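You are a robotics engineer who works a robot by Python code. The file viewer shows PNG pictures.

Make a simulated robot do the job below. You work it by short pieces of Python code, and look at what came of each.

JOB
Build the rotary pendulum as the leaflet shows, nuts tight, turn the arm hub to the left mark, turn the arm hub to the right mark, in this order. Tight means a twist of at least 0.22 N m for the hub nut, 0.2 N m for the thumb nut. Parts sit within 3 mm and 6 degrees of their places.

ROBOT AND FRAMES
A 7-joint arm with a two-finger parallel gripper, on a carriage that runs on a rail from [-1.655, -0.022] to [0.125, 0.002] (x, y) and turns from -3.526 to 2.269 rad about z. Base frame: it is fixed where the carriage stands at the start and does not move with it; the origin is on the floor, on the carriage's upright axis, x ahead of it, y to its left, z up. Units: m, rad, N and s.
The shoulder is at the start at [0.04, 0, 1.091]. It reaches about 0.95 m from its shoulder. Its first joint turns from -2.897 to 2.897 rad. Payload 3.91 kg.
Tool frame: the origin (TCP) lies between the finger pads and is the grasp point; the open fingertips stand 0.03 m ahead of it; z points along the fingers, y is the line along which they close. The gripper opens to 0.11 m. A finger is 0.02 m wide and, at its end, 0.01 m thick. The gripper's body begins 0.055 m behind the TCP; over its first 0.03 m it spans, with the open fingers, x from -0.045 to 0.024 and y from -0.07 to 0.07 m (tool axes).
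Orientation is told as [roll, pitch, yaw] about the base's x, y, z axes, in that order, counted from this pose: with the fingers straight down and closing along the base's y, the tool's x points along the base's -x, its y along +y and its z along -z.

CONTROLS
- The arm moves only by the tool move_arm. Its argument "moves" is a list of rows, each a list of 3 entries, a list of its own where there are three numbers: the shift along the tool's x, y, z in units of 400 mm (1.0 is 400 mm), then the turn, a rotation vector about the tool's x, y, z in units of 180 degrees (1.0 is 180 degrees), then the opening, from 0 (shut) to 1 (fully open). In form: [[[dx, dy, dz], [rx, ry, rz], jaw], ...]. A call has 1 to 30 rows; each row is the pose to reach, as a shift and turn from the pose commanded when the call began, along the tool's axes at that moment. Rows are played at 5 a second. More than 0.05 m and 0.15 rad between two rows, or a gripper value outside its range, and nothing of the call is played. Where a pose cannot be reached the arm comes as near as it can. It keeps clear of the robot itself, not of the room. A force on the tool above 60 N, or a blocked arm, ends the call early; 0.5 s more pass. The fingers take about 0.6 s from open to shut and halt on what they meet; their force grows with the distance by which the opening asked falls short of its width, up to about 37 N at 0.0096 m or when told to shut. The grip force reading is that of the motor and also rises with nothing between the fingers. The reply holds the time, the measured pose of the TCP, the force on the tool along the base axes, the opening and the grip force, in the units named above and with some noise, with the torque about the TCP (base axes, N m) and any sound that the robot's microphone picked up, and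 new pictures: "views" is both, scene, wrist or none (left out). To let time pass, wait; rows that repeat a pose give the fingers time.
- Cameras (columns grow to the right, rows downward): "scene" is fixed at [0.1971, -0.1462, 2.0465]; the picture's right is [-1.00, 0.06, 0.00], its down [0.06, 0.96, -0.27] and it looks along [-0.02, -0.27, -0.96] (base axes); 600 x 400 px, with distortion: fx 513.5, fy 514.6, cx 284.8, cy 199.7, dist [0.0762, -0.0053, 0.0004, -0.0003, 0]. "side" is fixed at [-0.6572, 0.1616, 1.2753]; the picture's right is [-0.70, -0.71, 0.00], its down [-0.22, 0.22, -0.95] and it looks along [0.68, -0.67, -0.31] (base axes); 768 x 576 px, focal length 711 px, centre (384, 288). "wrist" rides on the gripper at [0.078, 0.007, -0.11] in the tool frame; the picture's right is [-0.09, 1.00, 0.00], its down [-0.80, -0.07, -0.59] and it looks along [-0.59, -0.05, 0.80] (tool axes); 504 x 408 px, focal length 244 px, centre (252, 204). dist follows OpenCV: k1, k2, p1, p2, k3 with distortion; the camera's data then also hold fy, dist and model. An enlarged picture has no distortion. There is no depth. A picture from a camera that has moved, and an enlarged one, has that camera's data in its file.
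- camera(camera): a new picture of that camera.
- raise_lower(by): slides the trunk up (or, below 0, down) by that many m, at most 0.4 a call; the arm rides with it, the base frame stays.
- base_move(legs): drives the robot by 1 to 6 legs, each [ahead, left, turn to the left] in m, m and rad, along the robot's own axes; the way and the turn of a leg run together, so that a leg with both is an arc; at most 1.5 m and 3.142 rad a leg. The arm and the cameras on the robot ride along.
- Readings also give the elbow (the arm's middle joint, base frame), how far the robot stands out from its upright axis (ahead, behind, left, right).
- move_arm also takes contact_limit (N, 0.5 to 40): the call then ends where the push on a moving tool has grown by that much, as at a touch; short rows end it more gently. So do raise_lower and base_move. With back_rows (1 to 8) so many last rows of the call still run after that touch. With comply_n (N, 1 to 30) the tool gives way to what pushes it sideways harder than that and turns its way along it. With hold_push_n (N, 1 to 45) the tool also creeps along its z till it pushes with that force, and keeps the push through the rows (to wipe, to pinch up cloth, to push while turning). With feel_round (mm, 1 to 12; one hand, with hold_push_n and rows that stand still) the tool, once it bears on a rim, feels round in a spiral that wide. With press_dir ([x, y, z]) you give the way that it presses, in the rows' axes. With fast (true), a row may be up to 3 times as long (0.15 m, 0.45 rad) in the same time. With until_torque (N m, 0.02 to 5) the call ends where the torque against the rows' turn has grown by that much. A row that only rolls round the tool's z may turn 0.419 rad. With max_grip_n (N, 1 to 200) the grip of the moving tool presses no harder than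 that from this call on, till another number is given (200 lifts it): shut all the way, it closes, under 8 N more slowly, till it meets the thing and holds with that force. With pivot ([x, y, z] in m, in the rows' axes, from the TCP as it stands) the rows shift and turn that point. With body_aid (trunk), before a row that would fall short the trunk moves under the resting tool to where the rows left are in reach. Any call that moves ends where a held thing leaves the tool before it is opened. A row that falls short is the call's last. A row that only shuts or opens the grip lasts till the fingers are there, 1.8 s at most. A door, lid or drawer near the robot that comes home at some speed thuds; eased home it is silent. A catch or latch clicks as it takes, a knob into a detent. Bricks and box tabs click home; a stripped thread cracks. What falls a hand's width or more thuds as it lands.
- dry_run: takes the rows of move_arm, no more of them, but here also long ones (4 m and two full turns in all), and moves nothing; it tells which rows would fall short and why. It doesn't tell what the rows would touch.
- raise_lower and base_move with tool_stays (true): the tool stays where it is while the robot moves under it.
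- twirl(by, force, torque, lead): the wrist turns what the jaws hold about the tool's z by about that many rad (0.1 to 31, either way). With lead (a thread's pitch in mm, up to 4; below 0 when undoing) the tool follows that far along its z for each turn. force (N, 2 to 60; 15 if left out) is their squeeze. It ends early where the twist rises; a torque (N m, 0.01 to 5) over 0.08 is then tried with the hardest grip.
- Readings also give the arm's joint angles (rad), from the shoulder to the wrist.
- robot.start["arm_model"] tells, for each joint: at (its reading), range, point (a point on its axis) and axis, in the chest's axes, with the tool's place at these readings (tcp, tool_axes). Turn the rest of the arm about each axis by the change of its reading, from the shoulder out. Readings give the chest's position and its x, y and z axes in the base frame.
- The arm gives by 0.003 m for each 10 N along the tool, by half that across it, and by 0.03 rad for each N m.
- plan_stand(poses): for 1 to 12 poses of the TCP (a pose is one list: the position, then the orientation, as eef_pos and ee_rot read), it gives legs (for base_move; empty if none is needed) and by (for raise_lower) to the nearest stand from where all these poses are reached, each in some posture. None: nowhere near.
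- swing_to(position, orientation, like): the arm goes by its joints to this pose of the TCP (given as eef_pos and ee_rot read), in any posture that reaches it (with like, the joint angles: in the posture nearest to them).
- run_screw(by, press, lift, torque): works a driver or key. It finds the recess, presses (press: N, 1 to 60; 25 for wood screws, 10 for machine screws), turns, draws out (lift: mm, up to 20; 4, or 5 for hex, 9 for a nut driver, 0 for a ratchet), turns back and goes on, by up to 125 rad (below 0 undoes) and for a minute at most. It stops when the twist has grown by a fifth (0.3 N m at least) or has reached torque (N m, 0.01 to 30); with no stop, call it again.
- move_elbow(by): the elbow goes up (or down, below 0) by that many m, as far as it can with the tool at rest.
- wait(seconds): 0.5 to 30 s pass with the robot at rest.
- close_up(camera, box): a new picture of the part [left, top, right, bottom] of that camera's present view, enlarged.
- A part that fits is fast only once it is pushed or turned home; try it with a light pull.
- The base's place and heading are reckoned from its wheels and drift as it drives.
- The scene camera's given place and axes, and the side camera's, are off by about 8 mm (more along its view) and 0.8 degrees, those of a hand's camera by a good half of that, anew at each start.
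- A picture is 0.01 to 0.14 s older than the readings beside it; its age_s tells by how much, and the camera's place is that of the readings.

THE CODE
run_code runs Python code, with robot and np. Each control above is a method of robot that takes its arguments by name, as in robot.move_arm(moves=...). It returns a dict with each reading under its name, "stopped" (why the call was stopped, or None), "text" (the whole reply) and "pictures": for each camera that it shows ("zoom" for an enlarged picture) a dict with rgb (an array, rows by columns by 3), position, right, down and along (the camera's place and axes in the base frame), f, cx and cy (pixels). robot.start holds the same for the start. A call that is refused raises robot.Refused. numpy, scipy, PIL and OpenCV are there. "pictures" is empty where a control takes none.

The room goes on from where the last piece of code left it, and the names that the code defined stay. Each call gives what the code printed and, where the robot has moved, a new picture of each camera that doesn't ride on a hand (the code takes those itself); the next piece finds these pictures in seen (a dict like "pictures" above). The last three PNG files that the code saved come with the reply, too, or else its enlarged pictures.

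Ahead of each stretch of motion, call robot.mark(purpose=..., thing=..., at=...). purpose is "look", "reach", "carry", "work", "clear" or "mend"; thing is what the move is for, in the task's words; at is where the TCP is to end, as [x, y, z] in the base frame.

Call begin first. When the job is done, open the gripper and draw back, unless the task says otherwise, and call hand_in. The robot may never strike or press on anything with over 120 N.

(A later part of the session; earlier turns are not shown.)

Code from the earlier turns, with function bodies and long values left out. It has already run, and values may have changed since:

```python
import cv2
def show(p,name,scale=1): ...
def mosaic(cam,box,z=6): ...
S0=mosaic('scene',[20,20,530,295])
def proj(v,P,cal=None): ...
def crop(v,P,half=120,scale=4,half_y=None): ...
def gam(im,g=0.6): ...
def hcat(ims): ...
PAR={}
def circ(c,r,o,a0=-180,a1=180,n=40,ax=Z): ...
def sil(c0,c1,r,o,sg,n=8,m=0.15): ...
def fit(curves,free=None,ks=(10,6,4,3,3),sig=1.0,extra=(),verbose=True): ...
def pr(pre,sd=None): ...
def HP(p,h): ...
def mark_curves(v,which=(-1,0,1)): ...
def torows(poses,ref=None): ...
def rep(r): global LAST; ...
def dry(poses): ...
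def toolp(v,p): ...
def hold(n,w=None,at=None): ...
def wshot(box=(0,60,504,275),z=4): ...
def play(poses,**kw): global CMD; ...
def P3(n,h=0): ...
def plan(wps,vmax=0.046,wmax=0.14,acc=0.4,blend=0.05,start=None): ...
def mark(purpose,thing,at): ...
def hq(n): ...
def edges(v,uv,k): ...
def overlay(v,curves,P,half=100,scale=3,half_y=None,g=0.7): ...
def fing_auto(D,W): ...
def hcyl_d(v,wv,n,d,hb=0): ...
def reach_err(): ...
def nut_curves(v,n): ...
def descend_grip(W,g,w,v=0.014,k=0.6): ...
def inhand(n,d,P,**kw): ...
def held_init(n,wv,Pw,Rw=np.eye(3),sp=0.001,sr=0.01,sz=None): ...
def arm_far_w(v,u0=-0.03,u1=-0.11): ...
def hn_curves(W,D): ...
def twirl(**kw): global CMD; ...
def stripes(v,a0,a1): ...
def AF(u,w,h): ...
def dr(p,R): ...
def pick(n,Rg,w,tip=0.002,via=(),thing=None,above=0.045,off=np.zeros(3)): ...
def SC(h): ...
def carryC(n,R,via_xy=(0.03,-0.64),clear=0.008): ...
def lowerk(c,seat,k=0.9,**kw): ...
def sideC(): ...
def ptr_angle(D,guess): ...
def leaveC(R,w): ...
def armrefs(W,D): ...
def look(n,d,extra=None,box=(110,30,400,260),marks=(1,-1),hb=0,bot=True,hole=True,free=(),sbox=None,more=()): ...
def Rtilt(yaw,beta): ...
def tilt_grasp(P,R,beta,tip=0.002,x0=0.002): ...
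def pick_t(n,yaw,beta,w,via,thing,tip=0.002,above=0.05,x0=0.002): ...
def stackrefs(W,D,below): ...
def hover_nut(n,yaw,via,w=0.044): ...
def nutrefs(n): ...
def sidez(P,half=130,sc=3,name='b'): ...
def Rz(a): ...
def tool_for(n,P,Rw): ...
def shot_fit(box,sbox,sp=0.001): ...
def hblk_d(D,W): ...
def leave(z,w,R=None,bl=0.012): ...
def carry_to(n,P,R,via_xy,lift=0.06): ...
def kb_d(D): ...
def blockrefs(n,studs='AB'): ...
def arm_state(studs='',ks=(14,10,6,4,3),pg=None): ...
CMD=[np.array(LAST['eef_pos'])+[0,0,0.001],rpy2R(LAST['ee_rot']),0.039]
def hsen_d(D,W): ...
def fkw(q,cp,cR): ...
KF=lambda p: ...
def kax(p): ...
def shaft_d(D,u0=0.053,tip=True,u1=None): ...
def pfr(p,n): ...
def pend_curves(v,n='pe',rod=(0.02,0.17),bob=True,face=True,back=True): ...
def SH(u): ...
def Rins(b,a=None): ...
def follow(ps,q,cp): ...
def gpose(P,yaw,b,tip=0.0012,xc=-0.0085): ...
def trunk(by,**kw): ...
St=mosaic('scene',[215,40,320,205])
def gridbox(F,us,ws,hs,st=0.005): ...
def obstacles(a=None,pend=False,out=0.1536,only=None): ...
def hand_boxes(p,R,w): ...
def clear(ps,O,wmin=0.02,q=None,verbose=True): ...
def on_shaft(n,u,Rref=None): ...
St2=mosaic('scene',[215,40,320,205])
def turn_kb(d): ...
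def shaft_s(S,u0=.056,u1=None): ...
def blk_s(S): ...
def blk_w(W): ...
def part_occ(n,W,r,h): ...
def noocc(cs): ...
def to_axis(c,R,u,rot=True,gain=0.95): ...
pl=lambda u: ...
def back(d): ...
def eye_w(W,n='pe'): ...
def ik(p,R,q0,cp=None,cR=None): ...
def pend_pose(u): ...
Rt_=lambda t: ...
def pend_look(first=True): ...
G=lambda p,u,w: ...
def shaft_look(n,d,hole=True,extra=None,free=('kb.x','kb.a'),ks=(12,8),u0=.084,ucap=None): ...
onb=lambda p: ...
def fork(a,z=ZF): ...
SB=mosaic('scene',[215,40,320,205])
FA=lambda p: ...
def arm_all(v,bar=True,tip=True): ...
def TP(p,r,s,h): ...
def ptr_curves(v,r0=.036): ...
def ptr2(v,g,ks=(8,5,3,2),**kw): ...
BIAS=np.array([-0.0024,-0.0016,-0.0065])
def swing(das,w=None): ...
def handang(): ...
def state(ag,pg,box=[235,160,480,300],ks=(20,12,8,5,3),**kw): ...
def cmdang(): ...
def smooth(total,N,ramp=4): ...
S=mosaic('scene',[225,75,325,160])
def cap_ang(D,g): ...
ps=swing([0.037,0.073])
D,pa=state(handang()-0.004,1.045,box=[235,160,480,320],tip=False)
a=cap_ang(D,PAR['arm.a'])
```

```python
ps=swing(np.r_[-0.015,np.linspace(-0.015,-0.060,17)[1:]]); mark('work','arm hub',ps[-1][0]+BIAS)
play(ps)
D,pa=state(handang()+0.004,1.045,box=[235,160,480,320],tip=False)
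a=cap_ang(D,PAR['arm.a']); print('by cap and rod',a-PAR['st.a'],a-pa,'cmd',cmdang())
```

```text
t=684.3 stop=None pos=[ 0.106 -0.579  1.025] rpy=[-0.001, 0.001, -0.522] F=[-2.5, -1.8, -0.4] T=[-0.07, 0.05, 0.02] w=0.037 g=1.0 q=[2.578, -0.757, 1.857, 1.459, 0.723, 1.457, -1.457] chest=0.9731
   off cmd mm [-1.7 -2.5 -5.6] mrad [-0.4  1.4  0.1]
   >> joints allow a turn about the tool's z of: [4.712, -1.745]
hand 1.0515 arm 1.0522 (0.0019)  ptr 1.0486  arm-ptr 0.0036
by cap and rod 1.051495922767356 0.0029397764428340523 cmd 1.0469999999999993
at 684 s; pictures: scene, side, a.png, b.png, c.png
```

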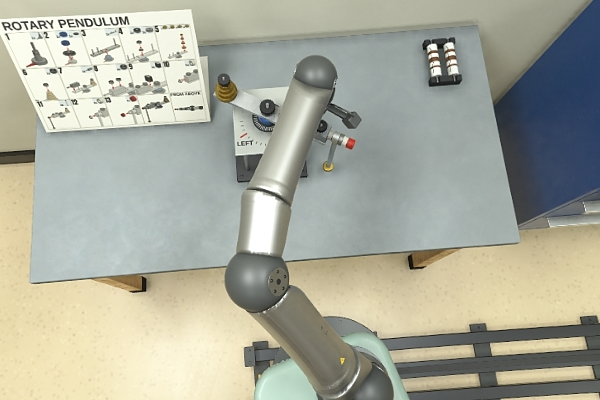

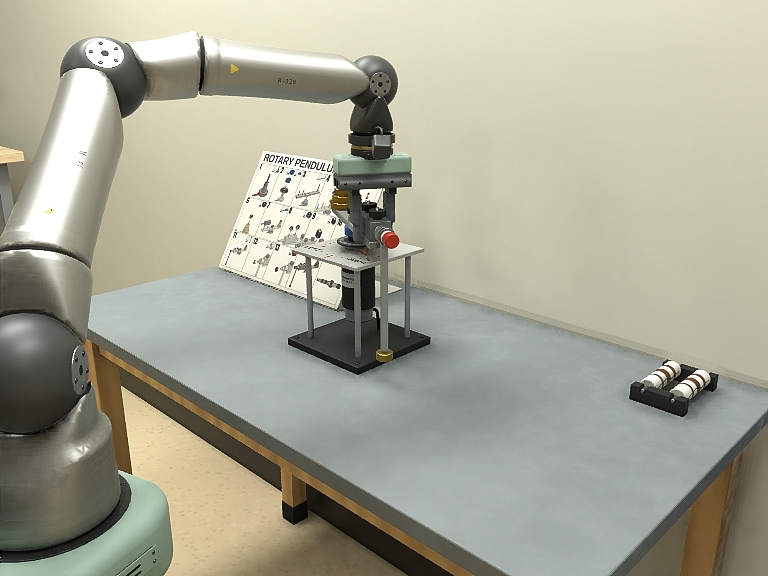

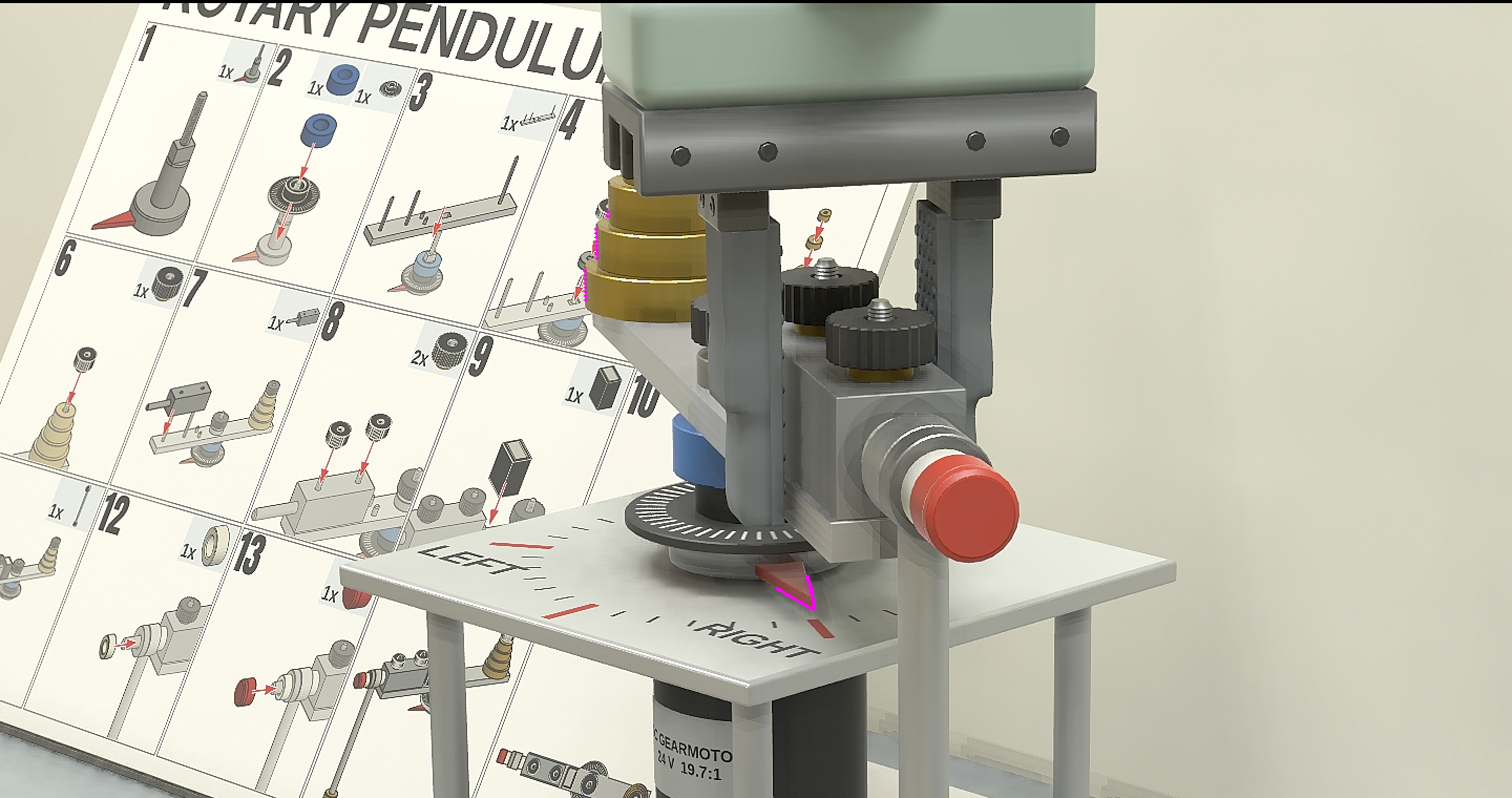

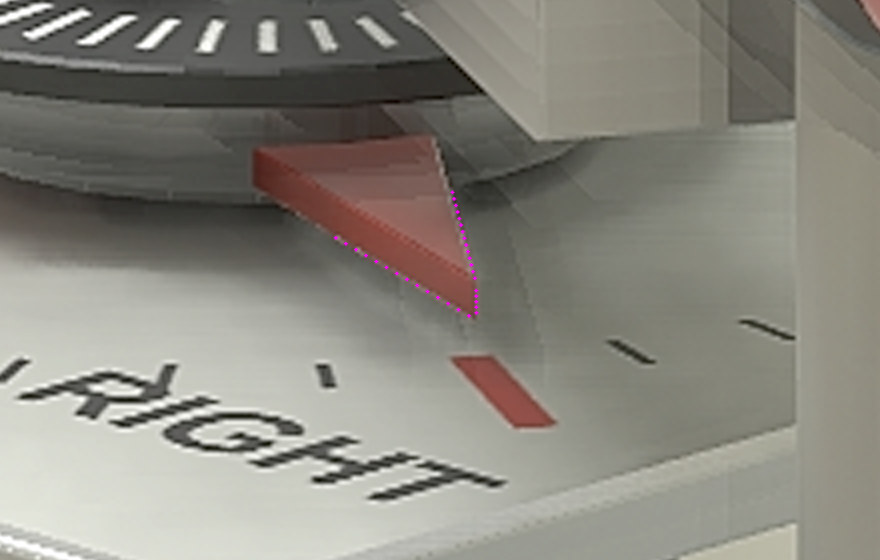

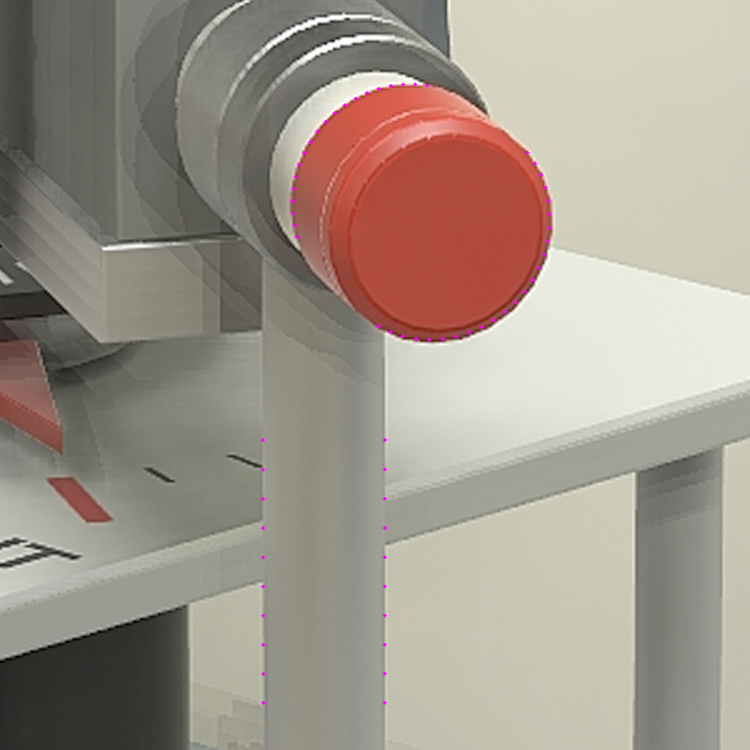

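```python
SR=mosaic('scene',[205,60,365,180])
from scipy.ndimage import map_coordinates
def knurl(v,c,z,r0,r1,N=None):
    th=np.linspace(0,2*np.pi,1440,endpoint=False); rs=np.linspace(r0,r1,9); g=v['rgb'].astype(float).mean(2); prof=0
    for r in rs:
        uv=proj(v,np.c_[c[0]+r*np.cos(th),c[1]+r*np.sin(th),np.full(len(th),z)])-.5; prof=prof+map_coordinates(g,[uv[:,1],uv[:,0]],order=1)/len(rs)
    from scipy.ndimage import gaussian_filter1d as gf
    lo=gf(prof,30,mode='wrap'); hp=(prof-lo); m=(np.sin(th)<0.1)*1.0; hp=hp/(gf(abs(hp),30,mode='wrap')+2)*gf(m,20,mode='wrap')
    F=np.fft.rfft(hp); n=N or 16+int(abs(F[16:50]).argmax()); return n,-np.angle(F[n])/n,abs(F[n])
print({k:round(PAR[k],4) for k in PAR if k.startswith(('hn','tn','nut','wa','n1','hub'))})
c=HP(PAR,0)
for z in (1.030,1.033,1.036):
  print('z',z)
  for name,v,pa_ in (('t595',St,0.008),('t602',St2,-0.014),('t658',SB,-0.0138),('left',S,-1.0433),('right',SR,1.0486)):
    n,ph,amp=knurl(v,c,z,0.0155,0.0175); per=2*np.pi/n; print(name,n,round(amp),'nut-ptr',round((ph-pa_)%per,4),'period',round(per,3))
show(hcat([crop(v,[c[0],c[1],1.033],75,4)['rgb'] for v in (SB,S,SR)]),'a')
```

```text
{'n1.x': np.float64(-0.1578), 'n1.y': np.float64(-0.6527), 'hnut.x': np.float64(0.7121), 'hnut.y': np.float64(-0.468), 'hnut.r': np.float64(0.0165), 'hnut.rh': np.float64(0.0041), 'hnut.h': np.float64(0.0135), 'wash.x': np.float64(0.6737), 'wash.y': np.float64(-0.3666), 'wash.r': np.float64(0.0148), 'wash.rh': np.float64(0.0052), 'wash.h': np.float64(0.0076), 'hub.rf': np.float64(0.0239), 'hub.hf': np.float64(0.0117), 'hub.rc': np.float64(0.0099), 'hub.hc': np.float64(0.04), 'hub.hs': np.float64(0.0495), 'hub.ht': np.float64(0.0773), 'hub.su': 0.0075, 'hub.sw': 0.005, 'hub.rt': np.float64(0.006), 'hub.rs': np.float64(0.0037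), 'hnut.rb': np.float64(0.0092)}
z 1.03
t595 26 437 nut-ptr 0.233 period 0.242
t602 26 436 nut-ptr 0.2357 period 0.242
t658 26 435 nut-ptr 0.2387 period 0.242
left 26 393 nut-ptr 0.1521 period 0.242
right 26 423 nut-ptr 0.1529 period 0.242
z 1.033
t595 20 131 nut-ptr 0.1522 period 0.314
t602 22 130 nut-ptr 0.14 period 0.286
t658 22 140 nut-ptr 0.1425 period 0.286
left 29 131 nut-ptr 0.0667 period 0.217
right 27 131 nut-ptr 0.1755 period 0.233
z 1.036
t595 25 91 nut-ptr 0.1816 period 0.251
t602 25 100 nut-ptr 0.1847 period 0.251
t658 25 96 nut-ptr 0.186 period 0.251
left 22 84 nut-ptr 0.0888 period 0.286
right 17 99 nut-ptr 0.0055 period 0.37
at 684 s; pictures: a.png
```

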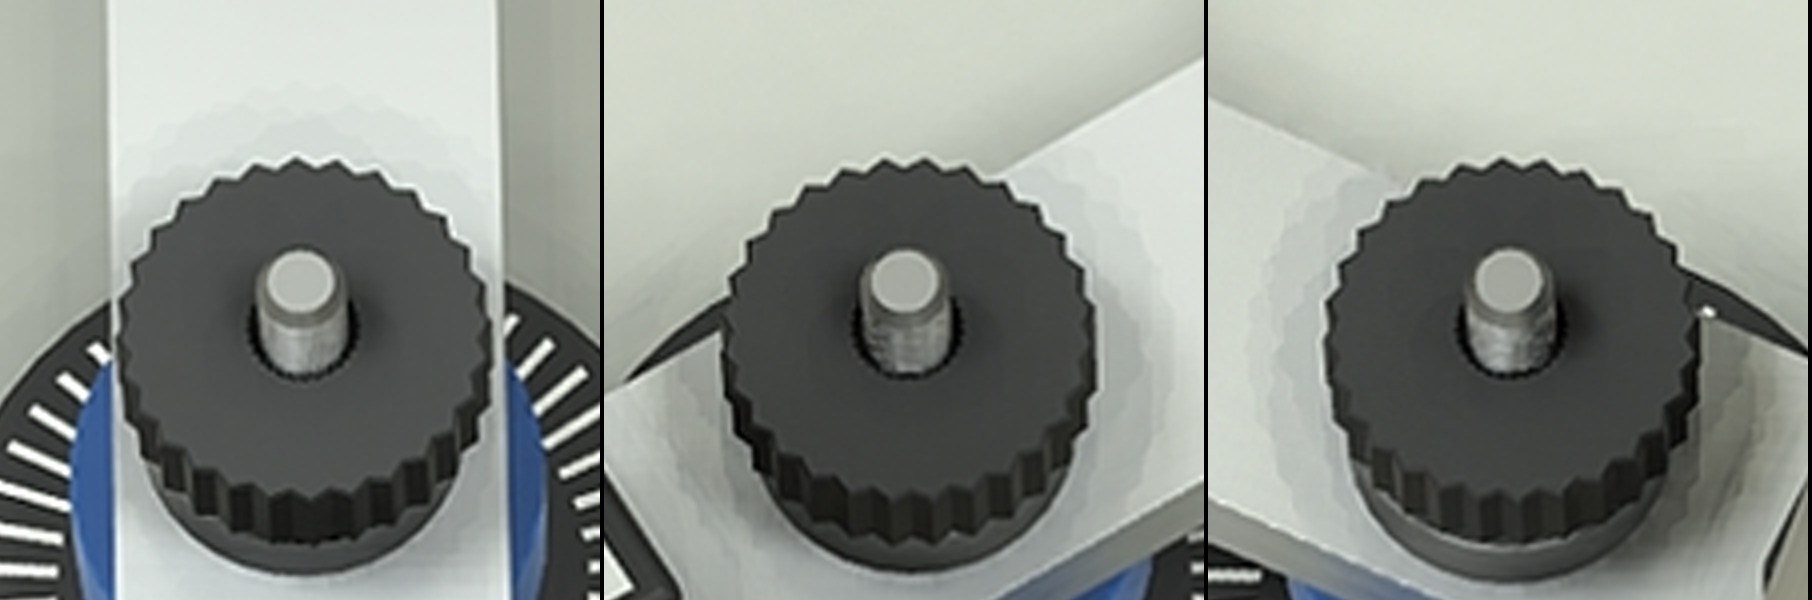

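```python
best=[]
for z in np.arange(1.026,1.033,0.0005):
    for dx in (-.0005,0,.0005):
        r=[knurl(v,c+[dx,0,0],z,0.0158,0.0172) for v in (SB,S,SR)]; best.append((sum(x[2] for x in r),round(z,4),dx,[x[0] for x in r]))
best.sort(reverse=True); print(best[:6])
_,z,dx,ns=best[0]
for name,v,pa_ in (('t595',St,0.008),('t602',St2,-0.014),('t658',SB,-0.0138),('left',S,-1.0433),('right',SR,1.0486)):
    n,ph,amp=knurl(v,c+[dx,0,0],z,0.0158,0.0172,ns[0]); per=2*np.pi/n; print(name,n,round(amp),'nut-ptr',round((ph-pa_)%per,4),'period',round(per,3))
```

```text
[(np.float64(1470.0012789472926), np.float64(1.0285), 0, [27, 27, 27]), (np.float64(1427.7546843394912), np.float64(1.027), 0, [28, 28, 28]), (np.float64(1422.2061330357403), np.float64(1.028), 0, [27, 27, 27]), (np.float64(1403.504140514904), np.float64(1.027), 0.0005, [28, 28, 28]), (np.float64(1396.2535289201946), np.float64(1.0285), 0.0005, [27, 27, 27]), (np.float64(1390.5234940368412), np.float64(1.0275), 0, [28, 28, 28])]
t595 27 516 nut-ptr 0.1653 period 0.233
t602 27 516 nut-ptr 0.1685 period 0.233
t658 27 514 nut-ptr 0.1715 period 0.233
left 27 484 nut-ptr 0.1266 period 0.233
right 27 472 nut-ptr 0.0512 period 0.233
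at 684 s; pictures: none, as the robot has not moved
```

```python
def unwrap(v,c,z,r0=.013,r1=.019):
    th=np.linspace(0,2*np.pi,1680,endpoint=False); rs=np.linspace(r1,r0,90); T,Rr=np.meshgrid(th,rs)
    uv=proj(v,np.stack([c[0]+Rr*np.cos(T),c[1]+Rr*np.sin(T),np.full(T.shape,z)],-1))-.5
    return cv2.remap(v['rgb'],uv[...,0].astype(np.float32),uv[...,1].astype(np.float32),cv2.INTER_CUBIC)
ims=[gam(unwrap(v,c,z),0.55) for z in (1.0275,) for v in (St,SB,S,SR)]
show(np.vstack(ims),'a')
hn=P3('hnut',0); ims=[gam(unwrap(S0,hn,PAR['zt']+h),0.55) for h in (.0135,.0145)]; show(np.vstack(ims),'b')
```

```text
at 684 s; pictures: a.png, b.png
```

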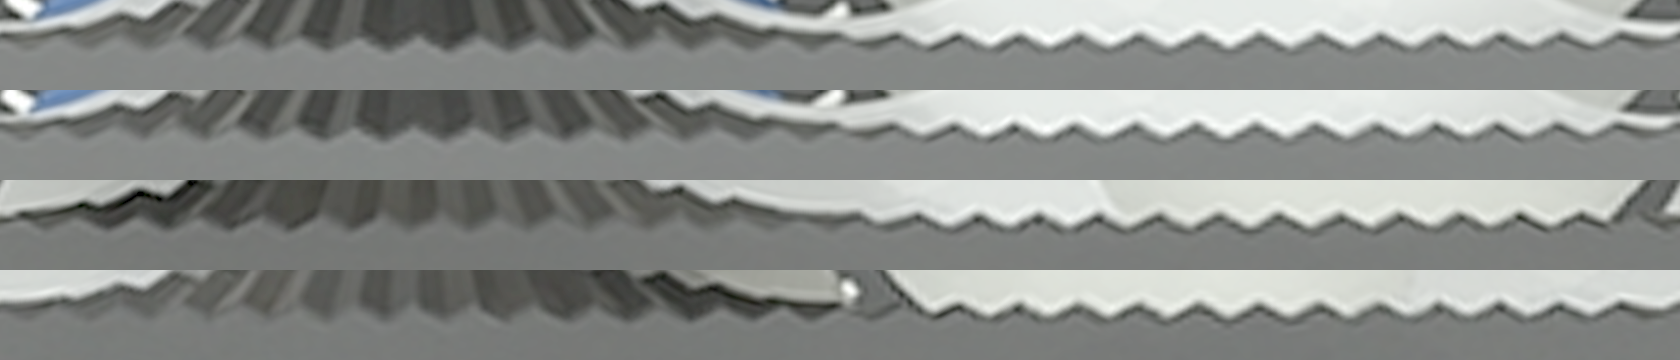

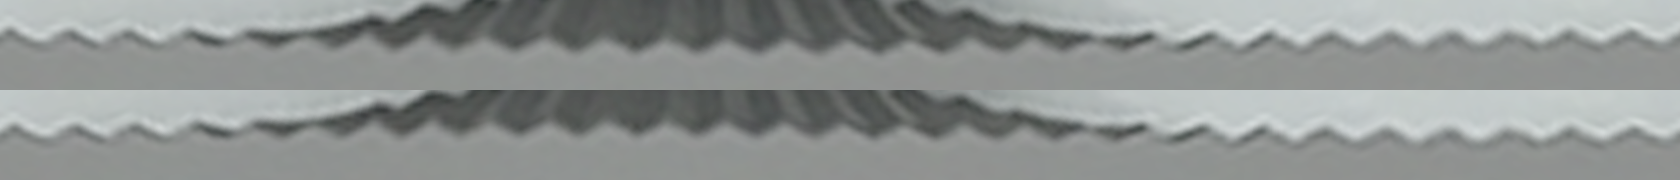

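```python
BIAS=np.array([-0.0013,-0.0020,-0.0052])
PAR['arm.a']=PAR['st.a']+1.051; O=obstacles(pend=True)
pn=np.array([PAR['st.x'],PAR['st.y'],1.0475])-BIAS; Rn=CMD[1]
mark('mend','hub nut',pn+BIAS)
ps=hold(1,0.056)+plan([(pn+[0,0,0.002]+0.02*np.array([np.cos(PAR['arm.a']),np.sin(PAR['arm.a']),0]),Rn,0.056,0.01),(pn,Rn,0.050)],vmax=0.03,start=[CMD[0],CMD[1],0.056])
clear([(a+BIAS,b,w) for a,b,w in ps],O); dry(ps)
```

```text
0 [ 0.107 -0.579  1.025] hand 7 ('bar', 2) arm 117 [ 2.577 -0.764  1.85   1.455  0.732  1.465 -1.461] 0.0
1 [ 0.112 -0.582  1.027] hand 9 ('bar', 2) arm 118 [ 2.577 -0.775  1.845  1.435  0.743  1.48  -1.453] 0.0
2 [ 0.128 -0.591  1.033] hand 9 ('bar', 2) arm 124 [ 2.582 -0.8    1.845  1.375  0.764  1.516 -1.418] 0.0
3 [ 0.15  -0.603  1.04 ] hand 9 ('bar', 2) arm 130 [ 2.594 -0.834  1.844  1.29   0.794  1.565 -1.372] 0.0
4 [ 0.171 -0.615  1.048] hand 11 ('blk', 2) arm 135 [ 2.612 -0.872  1.838  1.195  0.832  1.619 -1.324] 0.0
5 [ 0.188 -0.624  1.048] hand 11 ('blk', 2) arm 132 [ 2.625 -0.911  1.826  1.125  0.875  1.656 -1.289] 0.0
6 [ 0.193 -0.627  1.048] hand 10 ('nuts', 1) arm 128 [ 2.628 -0.933  1.805  1.102  0.904  1.674 -1.283] 0.0
7 rows: every row is in reach
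at 684 s; pictures: scene, side
```

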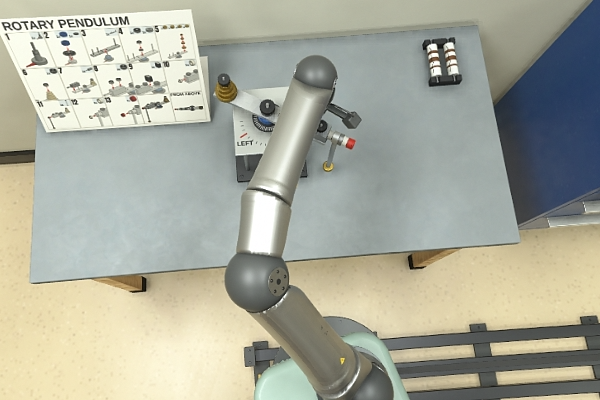

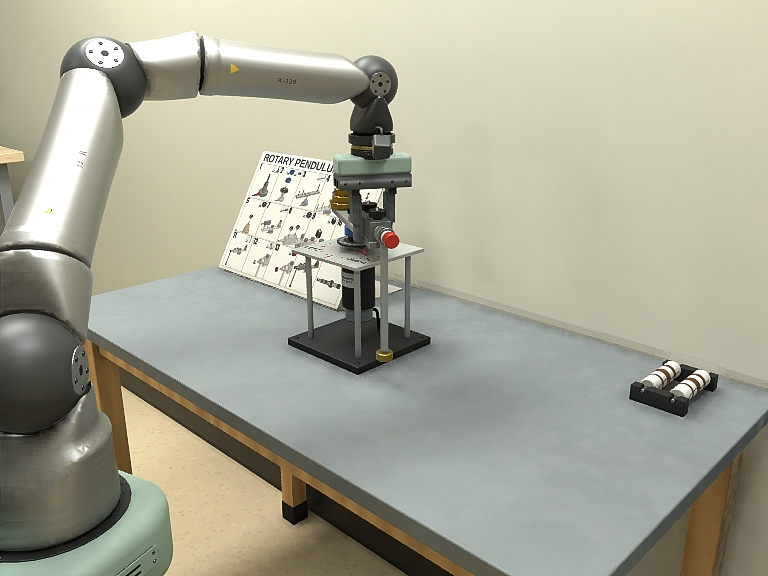

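```python
play(ps[:1]); play(ps[1:])
W,D=shot_fit((110,30,400,260),[290,170,418,266])
Cn=[(D,lambda p,o,s=s:sil([p['st.x'],p['st.y'],1.019],[p['st.x'],p['st.y'],1.027],p['hnut.r'],o,s)) for s in (1,-1)]
C=mark_curves(W,(0,1,-1))+fing_auto(D,W)
sd=fit(C,free=lambda k:k.startswith(W['id']),ks=(12,8,5,3,3)); pr(W['id'],sd)
pt,Rt=toolp(W,PAR); print('tool',pt,'from hub axis, tool axes mm',Rt.T@(pt-HP(PAR,0))*1e3)
show(hcat([overlay(W,C,pt+[0,0,-.03],520,0.85,470),overlay(D,C,pt+[0,0,-.02],250,1.6)]),'c')
D,pa=state(1.05,1.048,box=[235,160,480,320],tip=False); a=None
```

```text
t=684.9 stop=None pos=[ 0.106 -0.579  1.025] rpy=[0.004, 0.006, -0.521] F=[0.1, 0.2, 0.0] T=[-0.02, -0.01, -0.03] w=0.0559 g=0.1 q=[2.581, -0.761, 1.859, 1.454, 0.723, 1.464, -1.456] chest=0.9731
   off cmd mm [-1.4 -2.2 -5.6] mrad [6.5 3.2 1.1]
   >> mean force: [-0.27, -0.38, 0.06]
   >> joints allow a turn about the tool's z of: [4.712, -1.745]
t=686.6 stop=None pos=[ 0.195 -0.627  1.047] rpy=[0.007, 0.001, -0.522] F=[-0.3, 0.3, 0.2] T=[-0.03, 0.0, -0.05] w=0.0502 g=0.0 q=[2.651, -0.871, 1.932, 1.105, 0.799, 1.627, -1.239] chest=0.9731
   off cmd mm [ 0.3 -1.2 -5.4] mrad [ 6.6 -2.6  0.1]
   >> joints allow a turn about the tool's z of: [4.363, -1.92]
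n 90 median |r| 0.6
V60_ {'e0': (4.44, 2.15), 'e1': (-1.6, 2.41), 'e2': (-2.34, 1.31), 'e3': (-0.94, 0.43), 'e4': (-1.35, 0.43), 'e5': (-5.47, 0.35)}
tool [ 0.194 -0.627  1.047] from hub axis, tool axes mm [  0.201   1.491 -90.43 ]
hand -1.1250 arm 1.0480 (0.0014)  ptr 1.0486  arm-ptr -0.0006
at 687 s; pictures: scene, side, c.png, a.png, b.png
```

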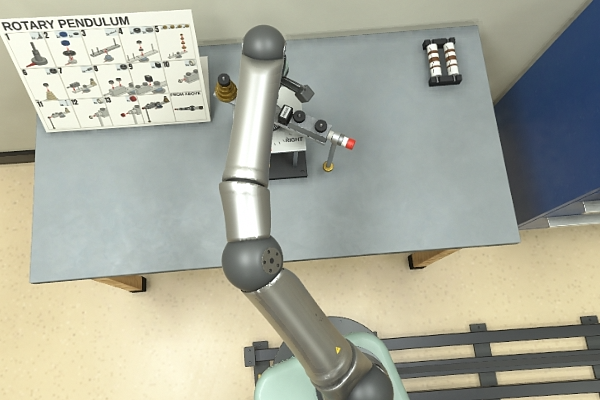

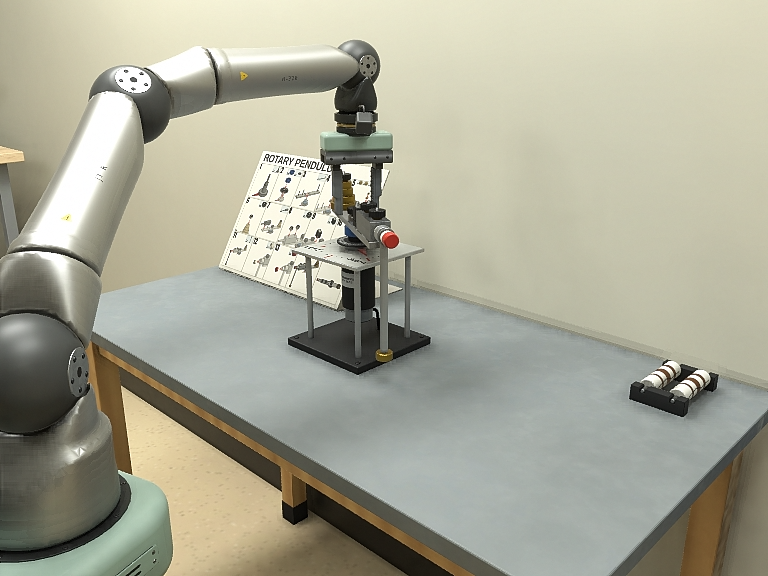

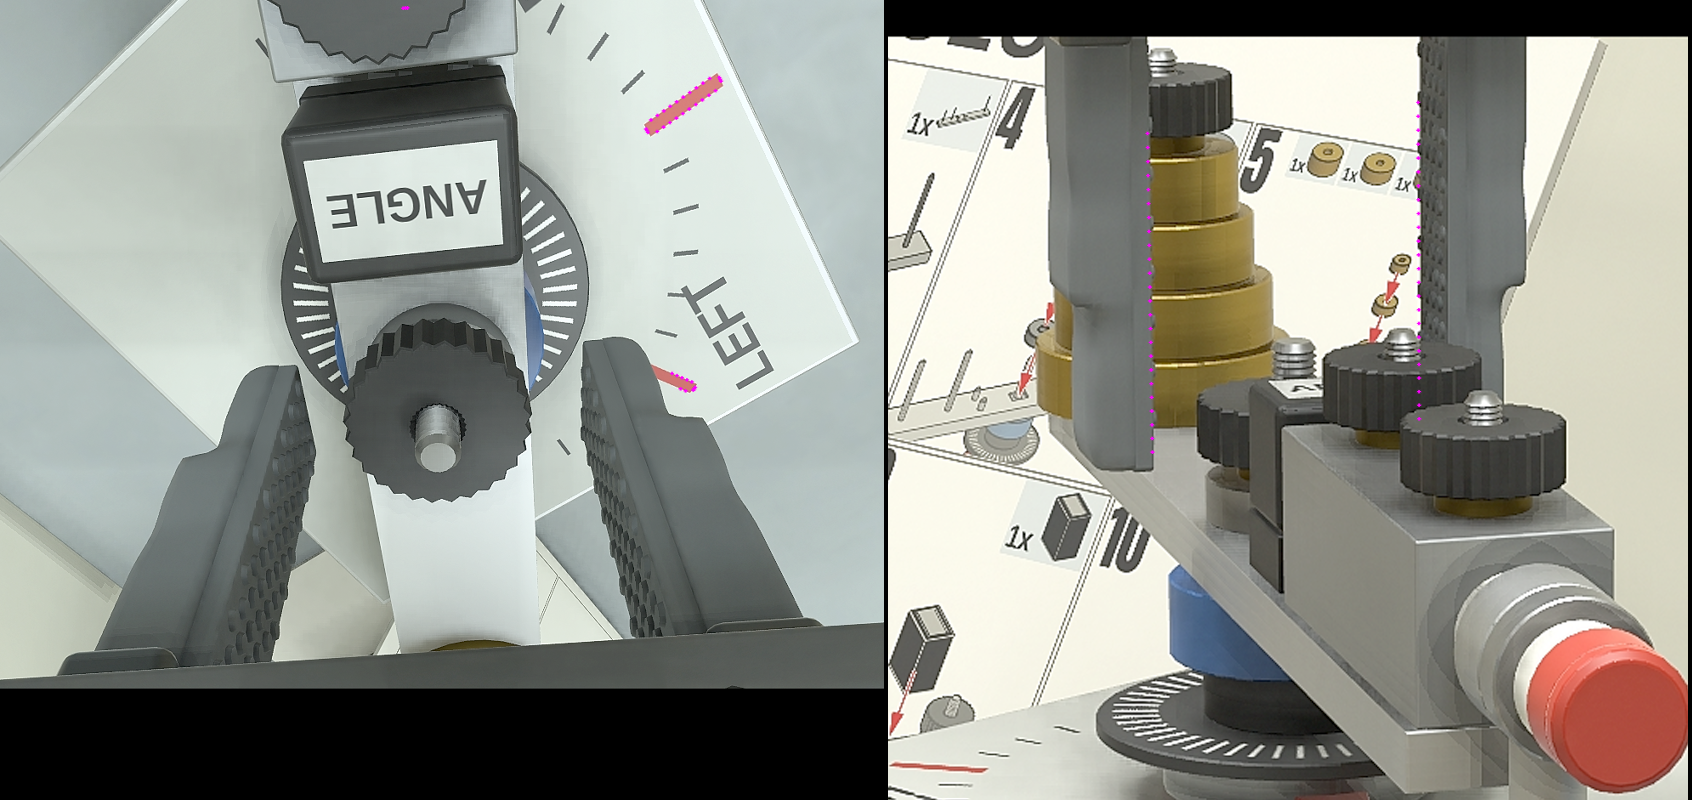

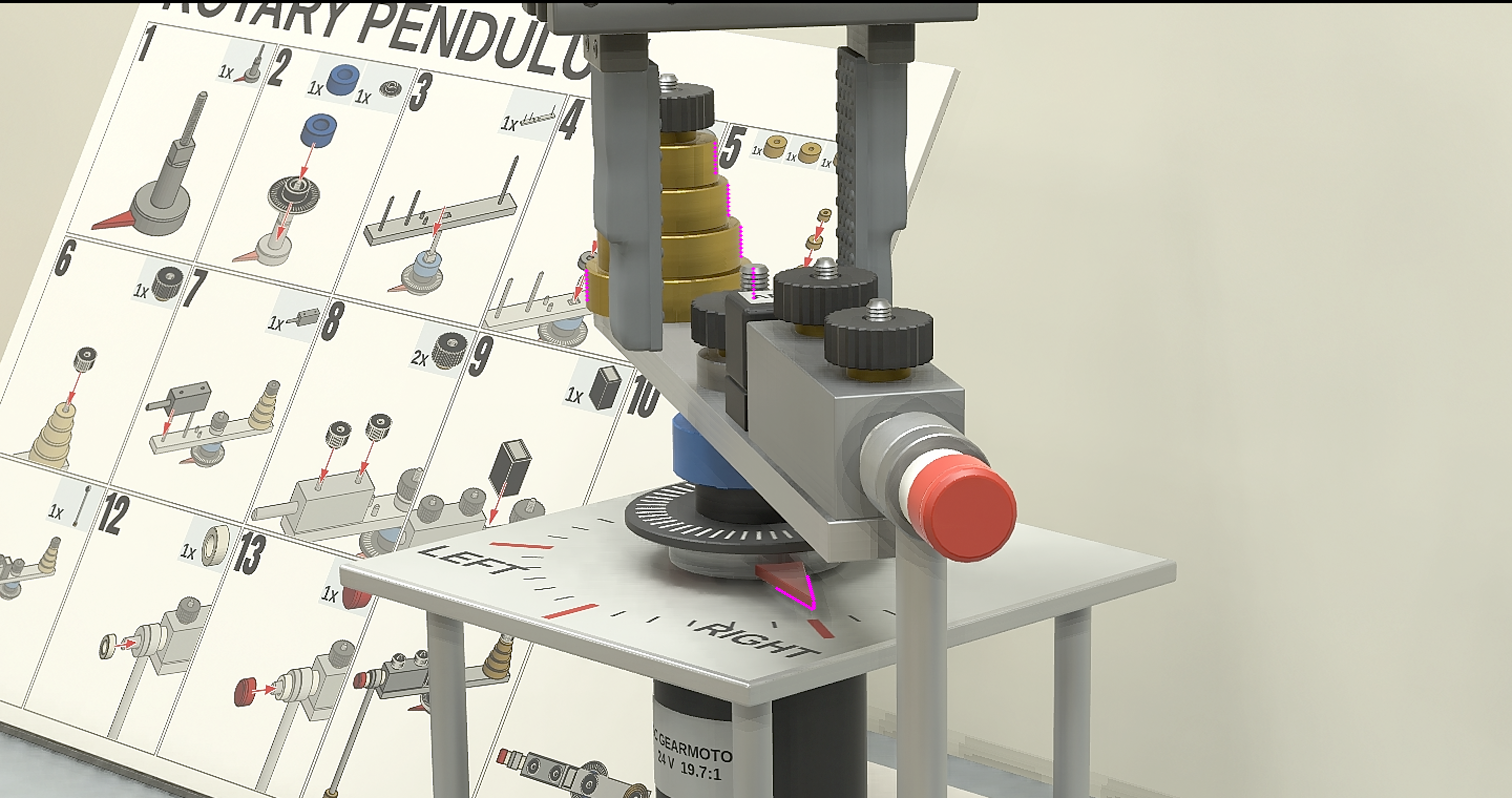

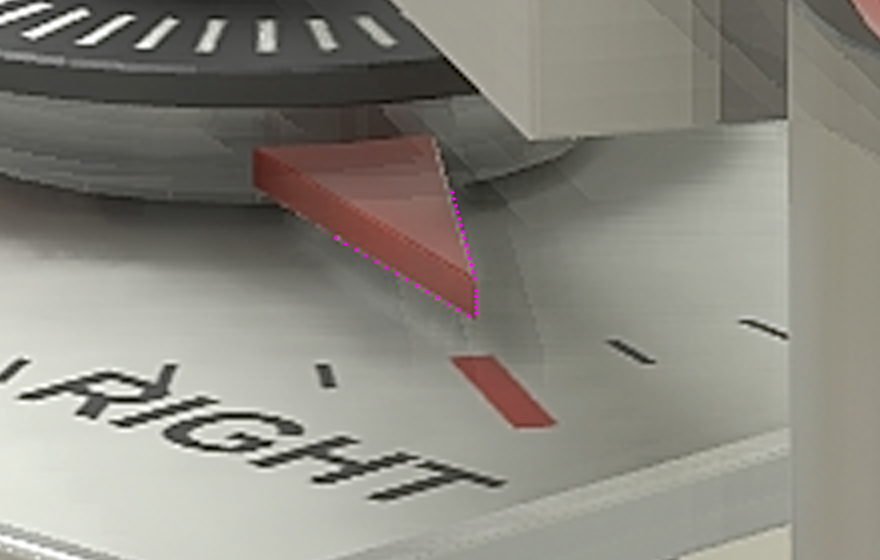

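```python
pc=CMD[0]+CMD[1]@[0,-0.0012,0]
play([(pc,CMD[1],0.044)]+hold(2,0.0,(pc,CMD[1],0.0)))
W0=wshot((170,110,340,240),5)
mark('work','hub nut',CMD[0]+BIAS)
y0=LAST['ee_rot'][2]; q70=LAST['joint angles'][6]
ps=[(CMD[0],Rz(-0.016*(i+1))@CMD[1],0.0) for i in range(12)]
play(ps,until_torque=0.27); print('hand turned',LAST['ee_rot'][2]-y0,LAST['joint angles'][6]-q70)
W1=wshot((170,110,340,240),5); show(hcat([W0['rgb'],W1['rgb']]),'c')
D,pa=state(1.035,1.04,box=[235,160,480,320],tip=False)
print('by cap and rod',end=' '); _show=show
a=cap_ang(D,PAR['arm.a']); print(a-PAR['st.a'],a-pa); show(hcat([W0['rgb'],W1['rgb']]),'c')
```

```text
t=687.5 stop=None pos=[ 0.194 -0.627  1.046] rpy=[0.006, 0.0, -0.521] F=[0.3, -0.3, 1.5] T=[0.01, -0.03, -0.01] w=0.0322 g=36.6 q=[2.656, -0.873, 1.932, 1.098, 0.801, 1.627, -1.237] chest=0.9731
   off cmd mm [-0.5 -0.9 -6.2] mrad [ 5.2 -3.   1.1]
   >> mean force: [-0.24, -0.62, 2.84]
   >> joints allow a turn about the tool's z of: [4.363, -1.92]
t=688.6 stop=stopped in row 3: the torque grew by the amount asked; the commanded pose is now the measured one pos=[ 0.194 -0.627  1.046] rpy=[0.005, 0.001, -0.55] F=[-0.9, 0.3, 0.6] T=[-0.02, 0.0, -0.08] w=0.0322 g=36.4 q=[2.655, -0.874, 1.927, 1.1, 0.805, 1.628, -1.213] chest=0.9731
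   off cmd mm [-0.5 -0.9 -6.2] mrad [ 4.8 -1.8  0.1]
   >> joints allow a turn about the tool's z of: [4.363, -1.92]
   >> stopped in row 3: the torque grew by the amount asked; the commanded pose is now the measured one
hand turned -0.029000000000000026 0.02400000000000002
hand -1.1458 arm 1.0413 (0.0011)  ptr 1.0485  arm-ptr -0.0073
by cap and rod 1.0420325712050587 -0.006486572052150752
at 689 s; pictures: scene, side, a.png, b.png, c.png
```

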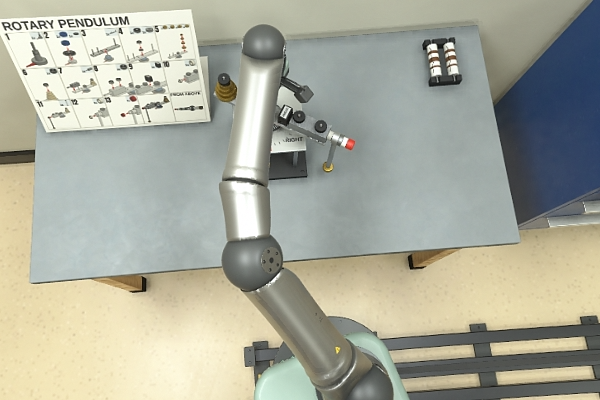

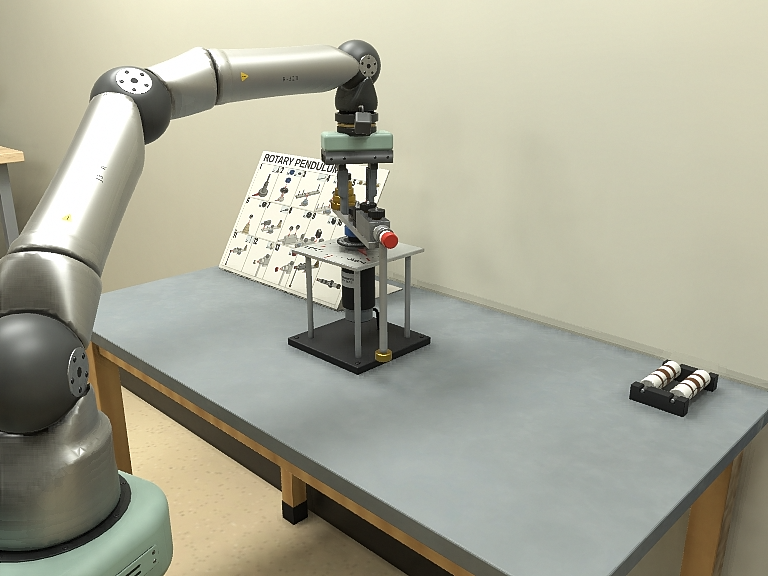

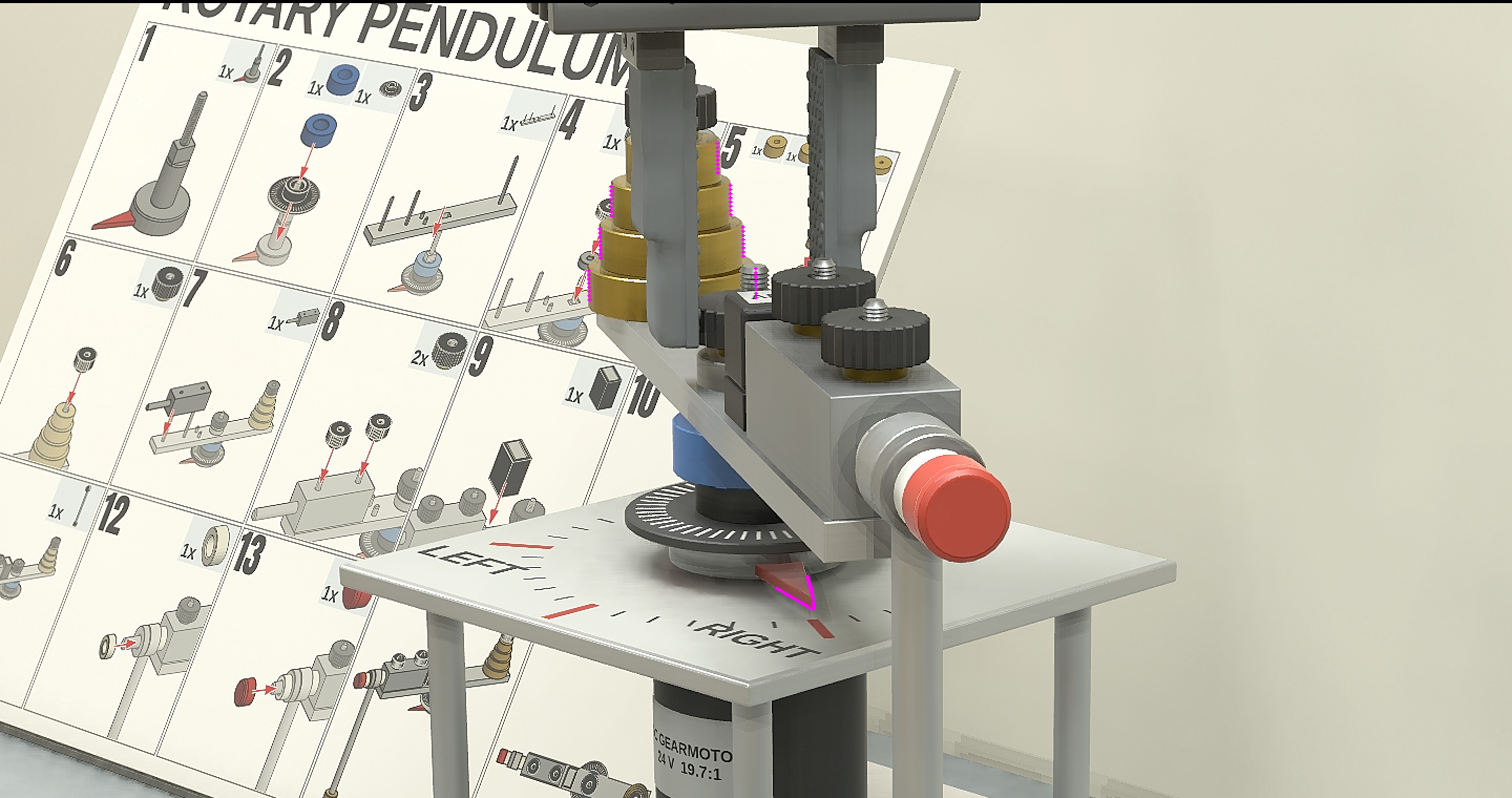

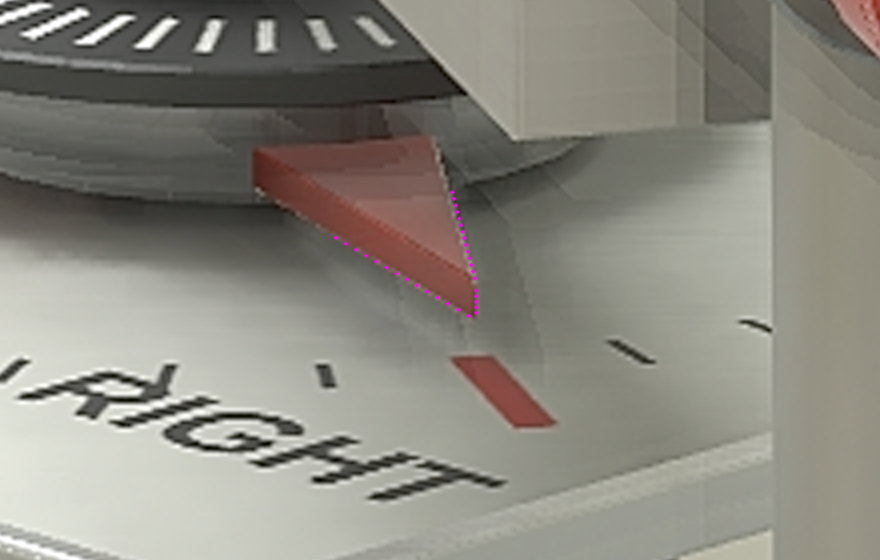

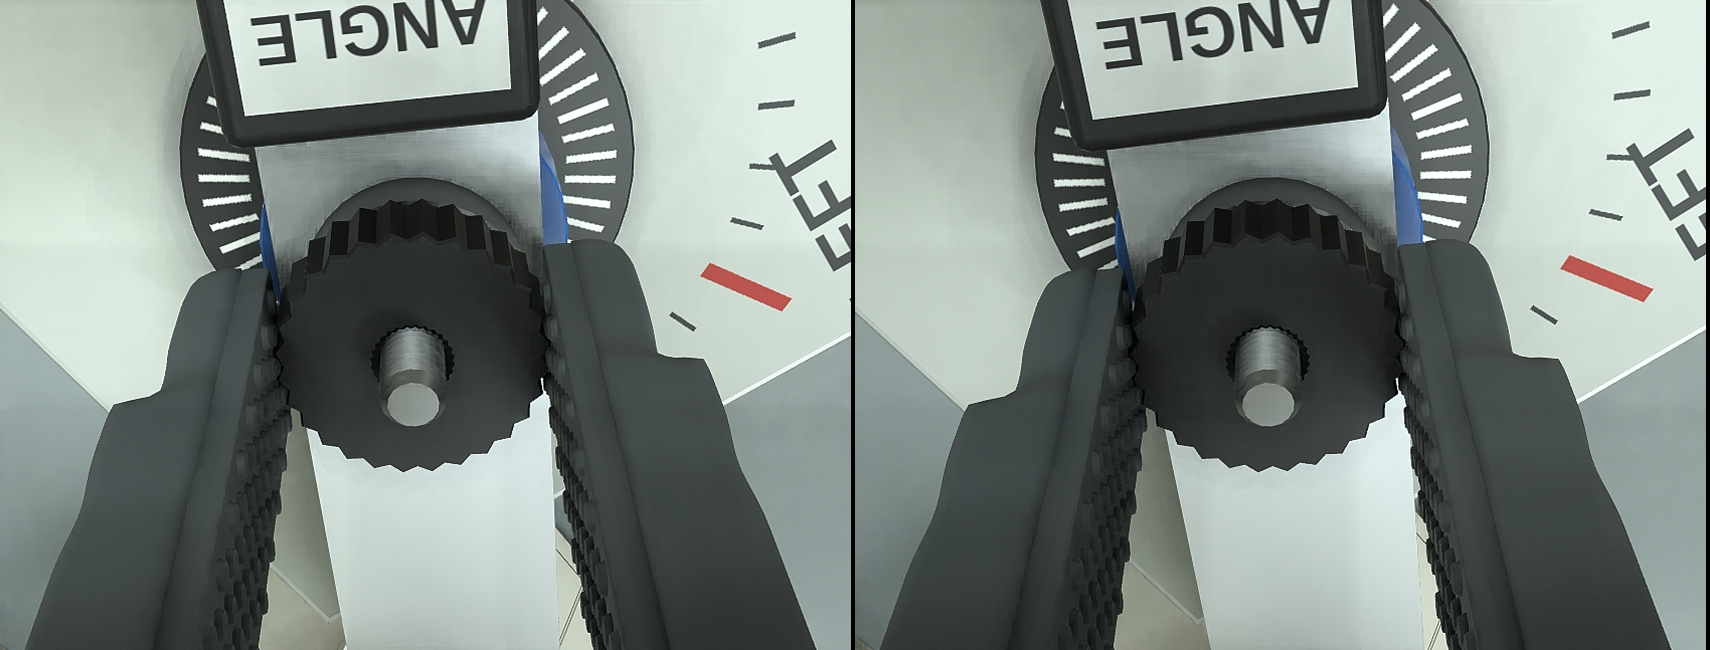

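```python
pe_=np.array([0.19,-0.43,1.16])
robot.mark(purpose='clear',thing='hub nut',at=[float(x) for x in pe_])
play(hold(1,0.052))
ps=plan([(CMD[0]+[0,0.003,0.075],CMD[1],0.06,0.025,0.03),(pe_,CMD[1],0.11)],vmax=0.04)
print(clear([(a+BIAS,b,w) for a,b,w in ps],O,verbose=False))
t=robot.dry_run(moves=torows(ps))['text']; print(len(ps),t); assert t=='every row is in reach'
play(ps)
rep(robot.wait(seconds=2))
```

```text
t=689.2 stop=None pos=[ 0.194 -0.627  1.046] rpy=[0.005, 0.001, -0.55] F=[-0.2, -0.9, 0.7] T=[-0.03, 0.01, 0.0] w=0.0522 g=0.0 q=[2.655, -0.874, 1.927, 1.1, 0.805, 1.628, -1.213] chest=0.9731
   off cmd mm [-0.5 -0.9 -6.2] mrad [ 4.8 -1.8  0.1]
   >> mean force: [-0.28, -0.12, 0.23]
   >> joints allow a turn about the tool's z of: [4.363, -1.92]
0.010527975063510525
10 every row is in reach
t=691.7 stop=None pos=[ 0.188 -0.431  1.154] rpy=[0.007, -0.002, -0.552] F=[-0.8, -0.2, 0.1] T=[0.0, 0.02, -0.03] w=0.1083 g=0.1 q=[1.878, -0.475, 1.443, 1.6, 0.473, 1.606, -1.143] chest=0.9731
   off cmd mm [-1.8 -0.6 -5.9] mrad [ 4.9 -5.4 -1.9]
   >> joints allow a turn about the tool's z of: [4.538, -2.269]
t=693.7 stop=None pos=[ 0.189 -0.431  1.154] rpy=[0.007, -0.002, -0.552] F=[0.1, 0.1, 0.6] T=[0.04, 0.03, 0.0] w=0.1083 g=0.0 q=[1.881, -0.475, 1.447, 1.599, 0.475, 1.607, -1.145] chest=0.9731
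   off cmd mm [-1.5 -0.8 -5.8] mrad [ 4.9 -5.4 -1.9]
   >> mean force: [-0.19, 0.04, -0.01]
at 694 s; pictures: scene, side
```

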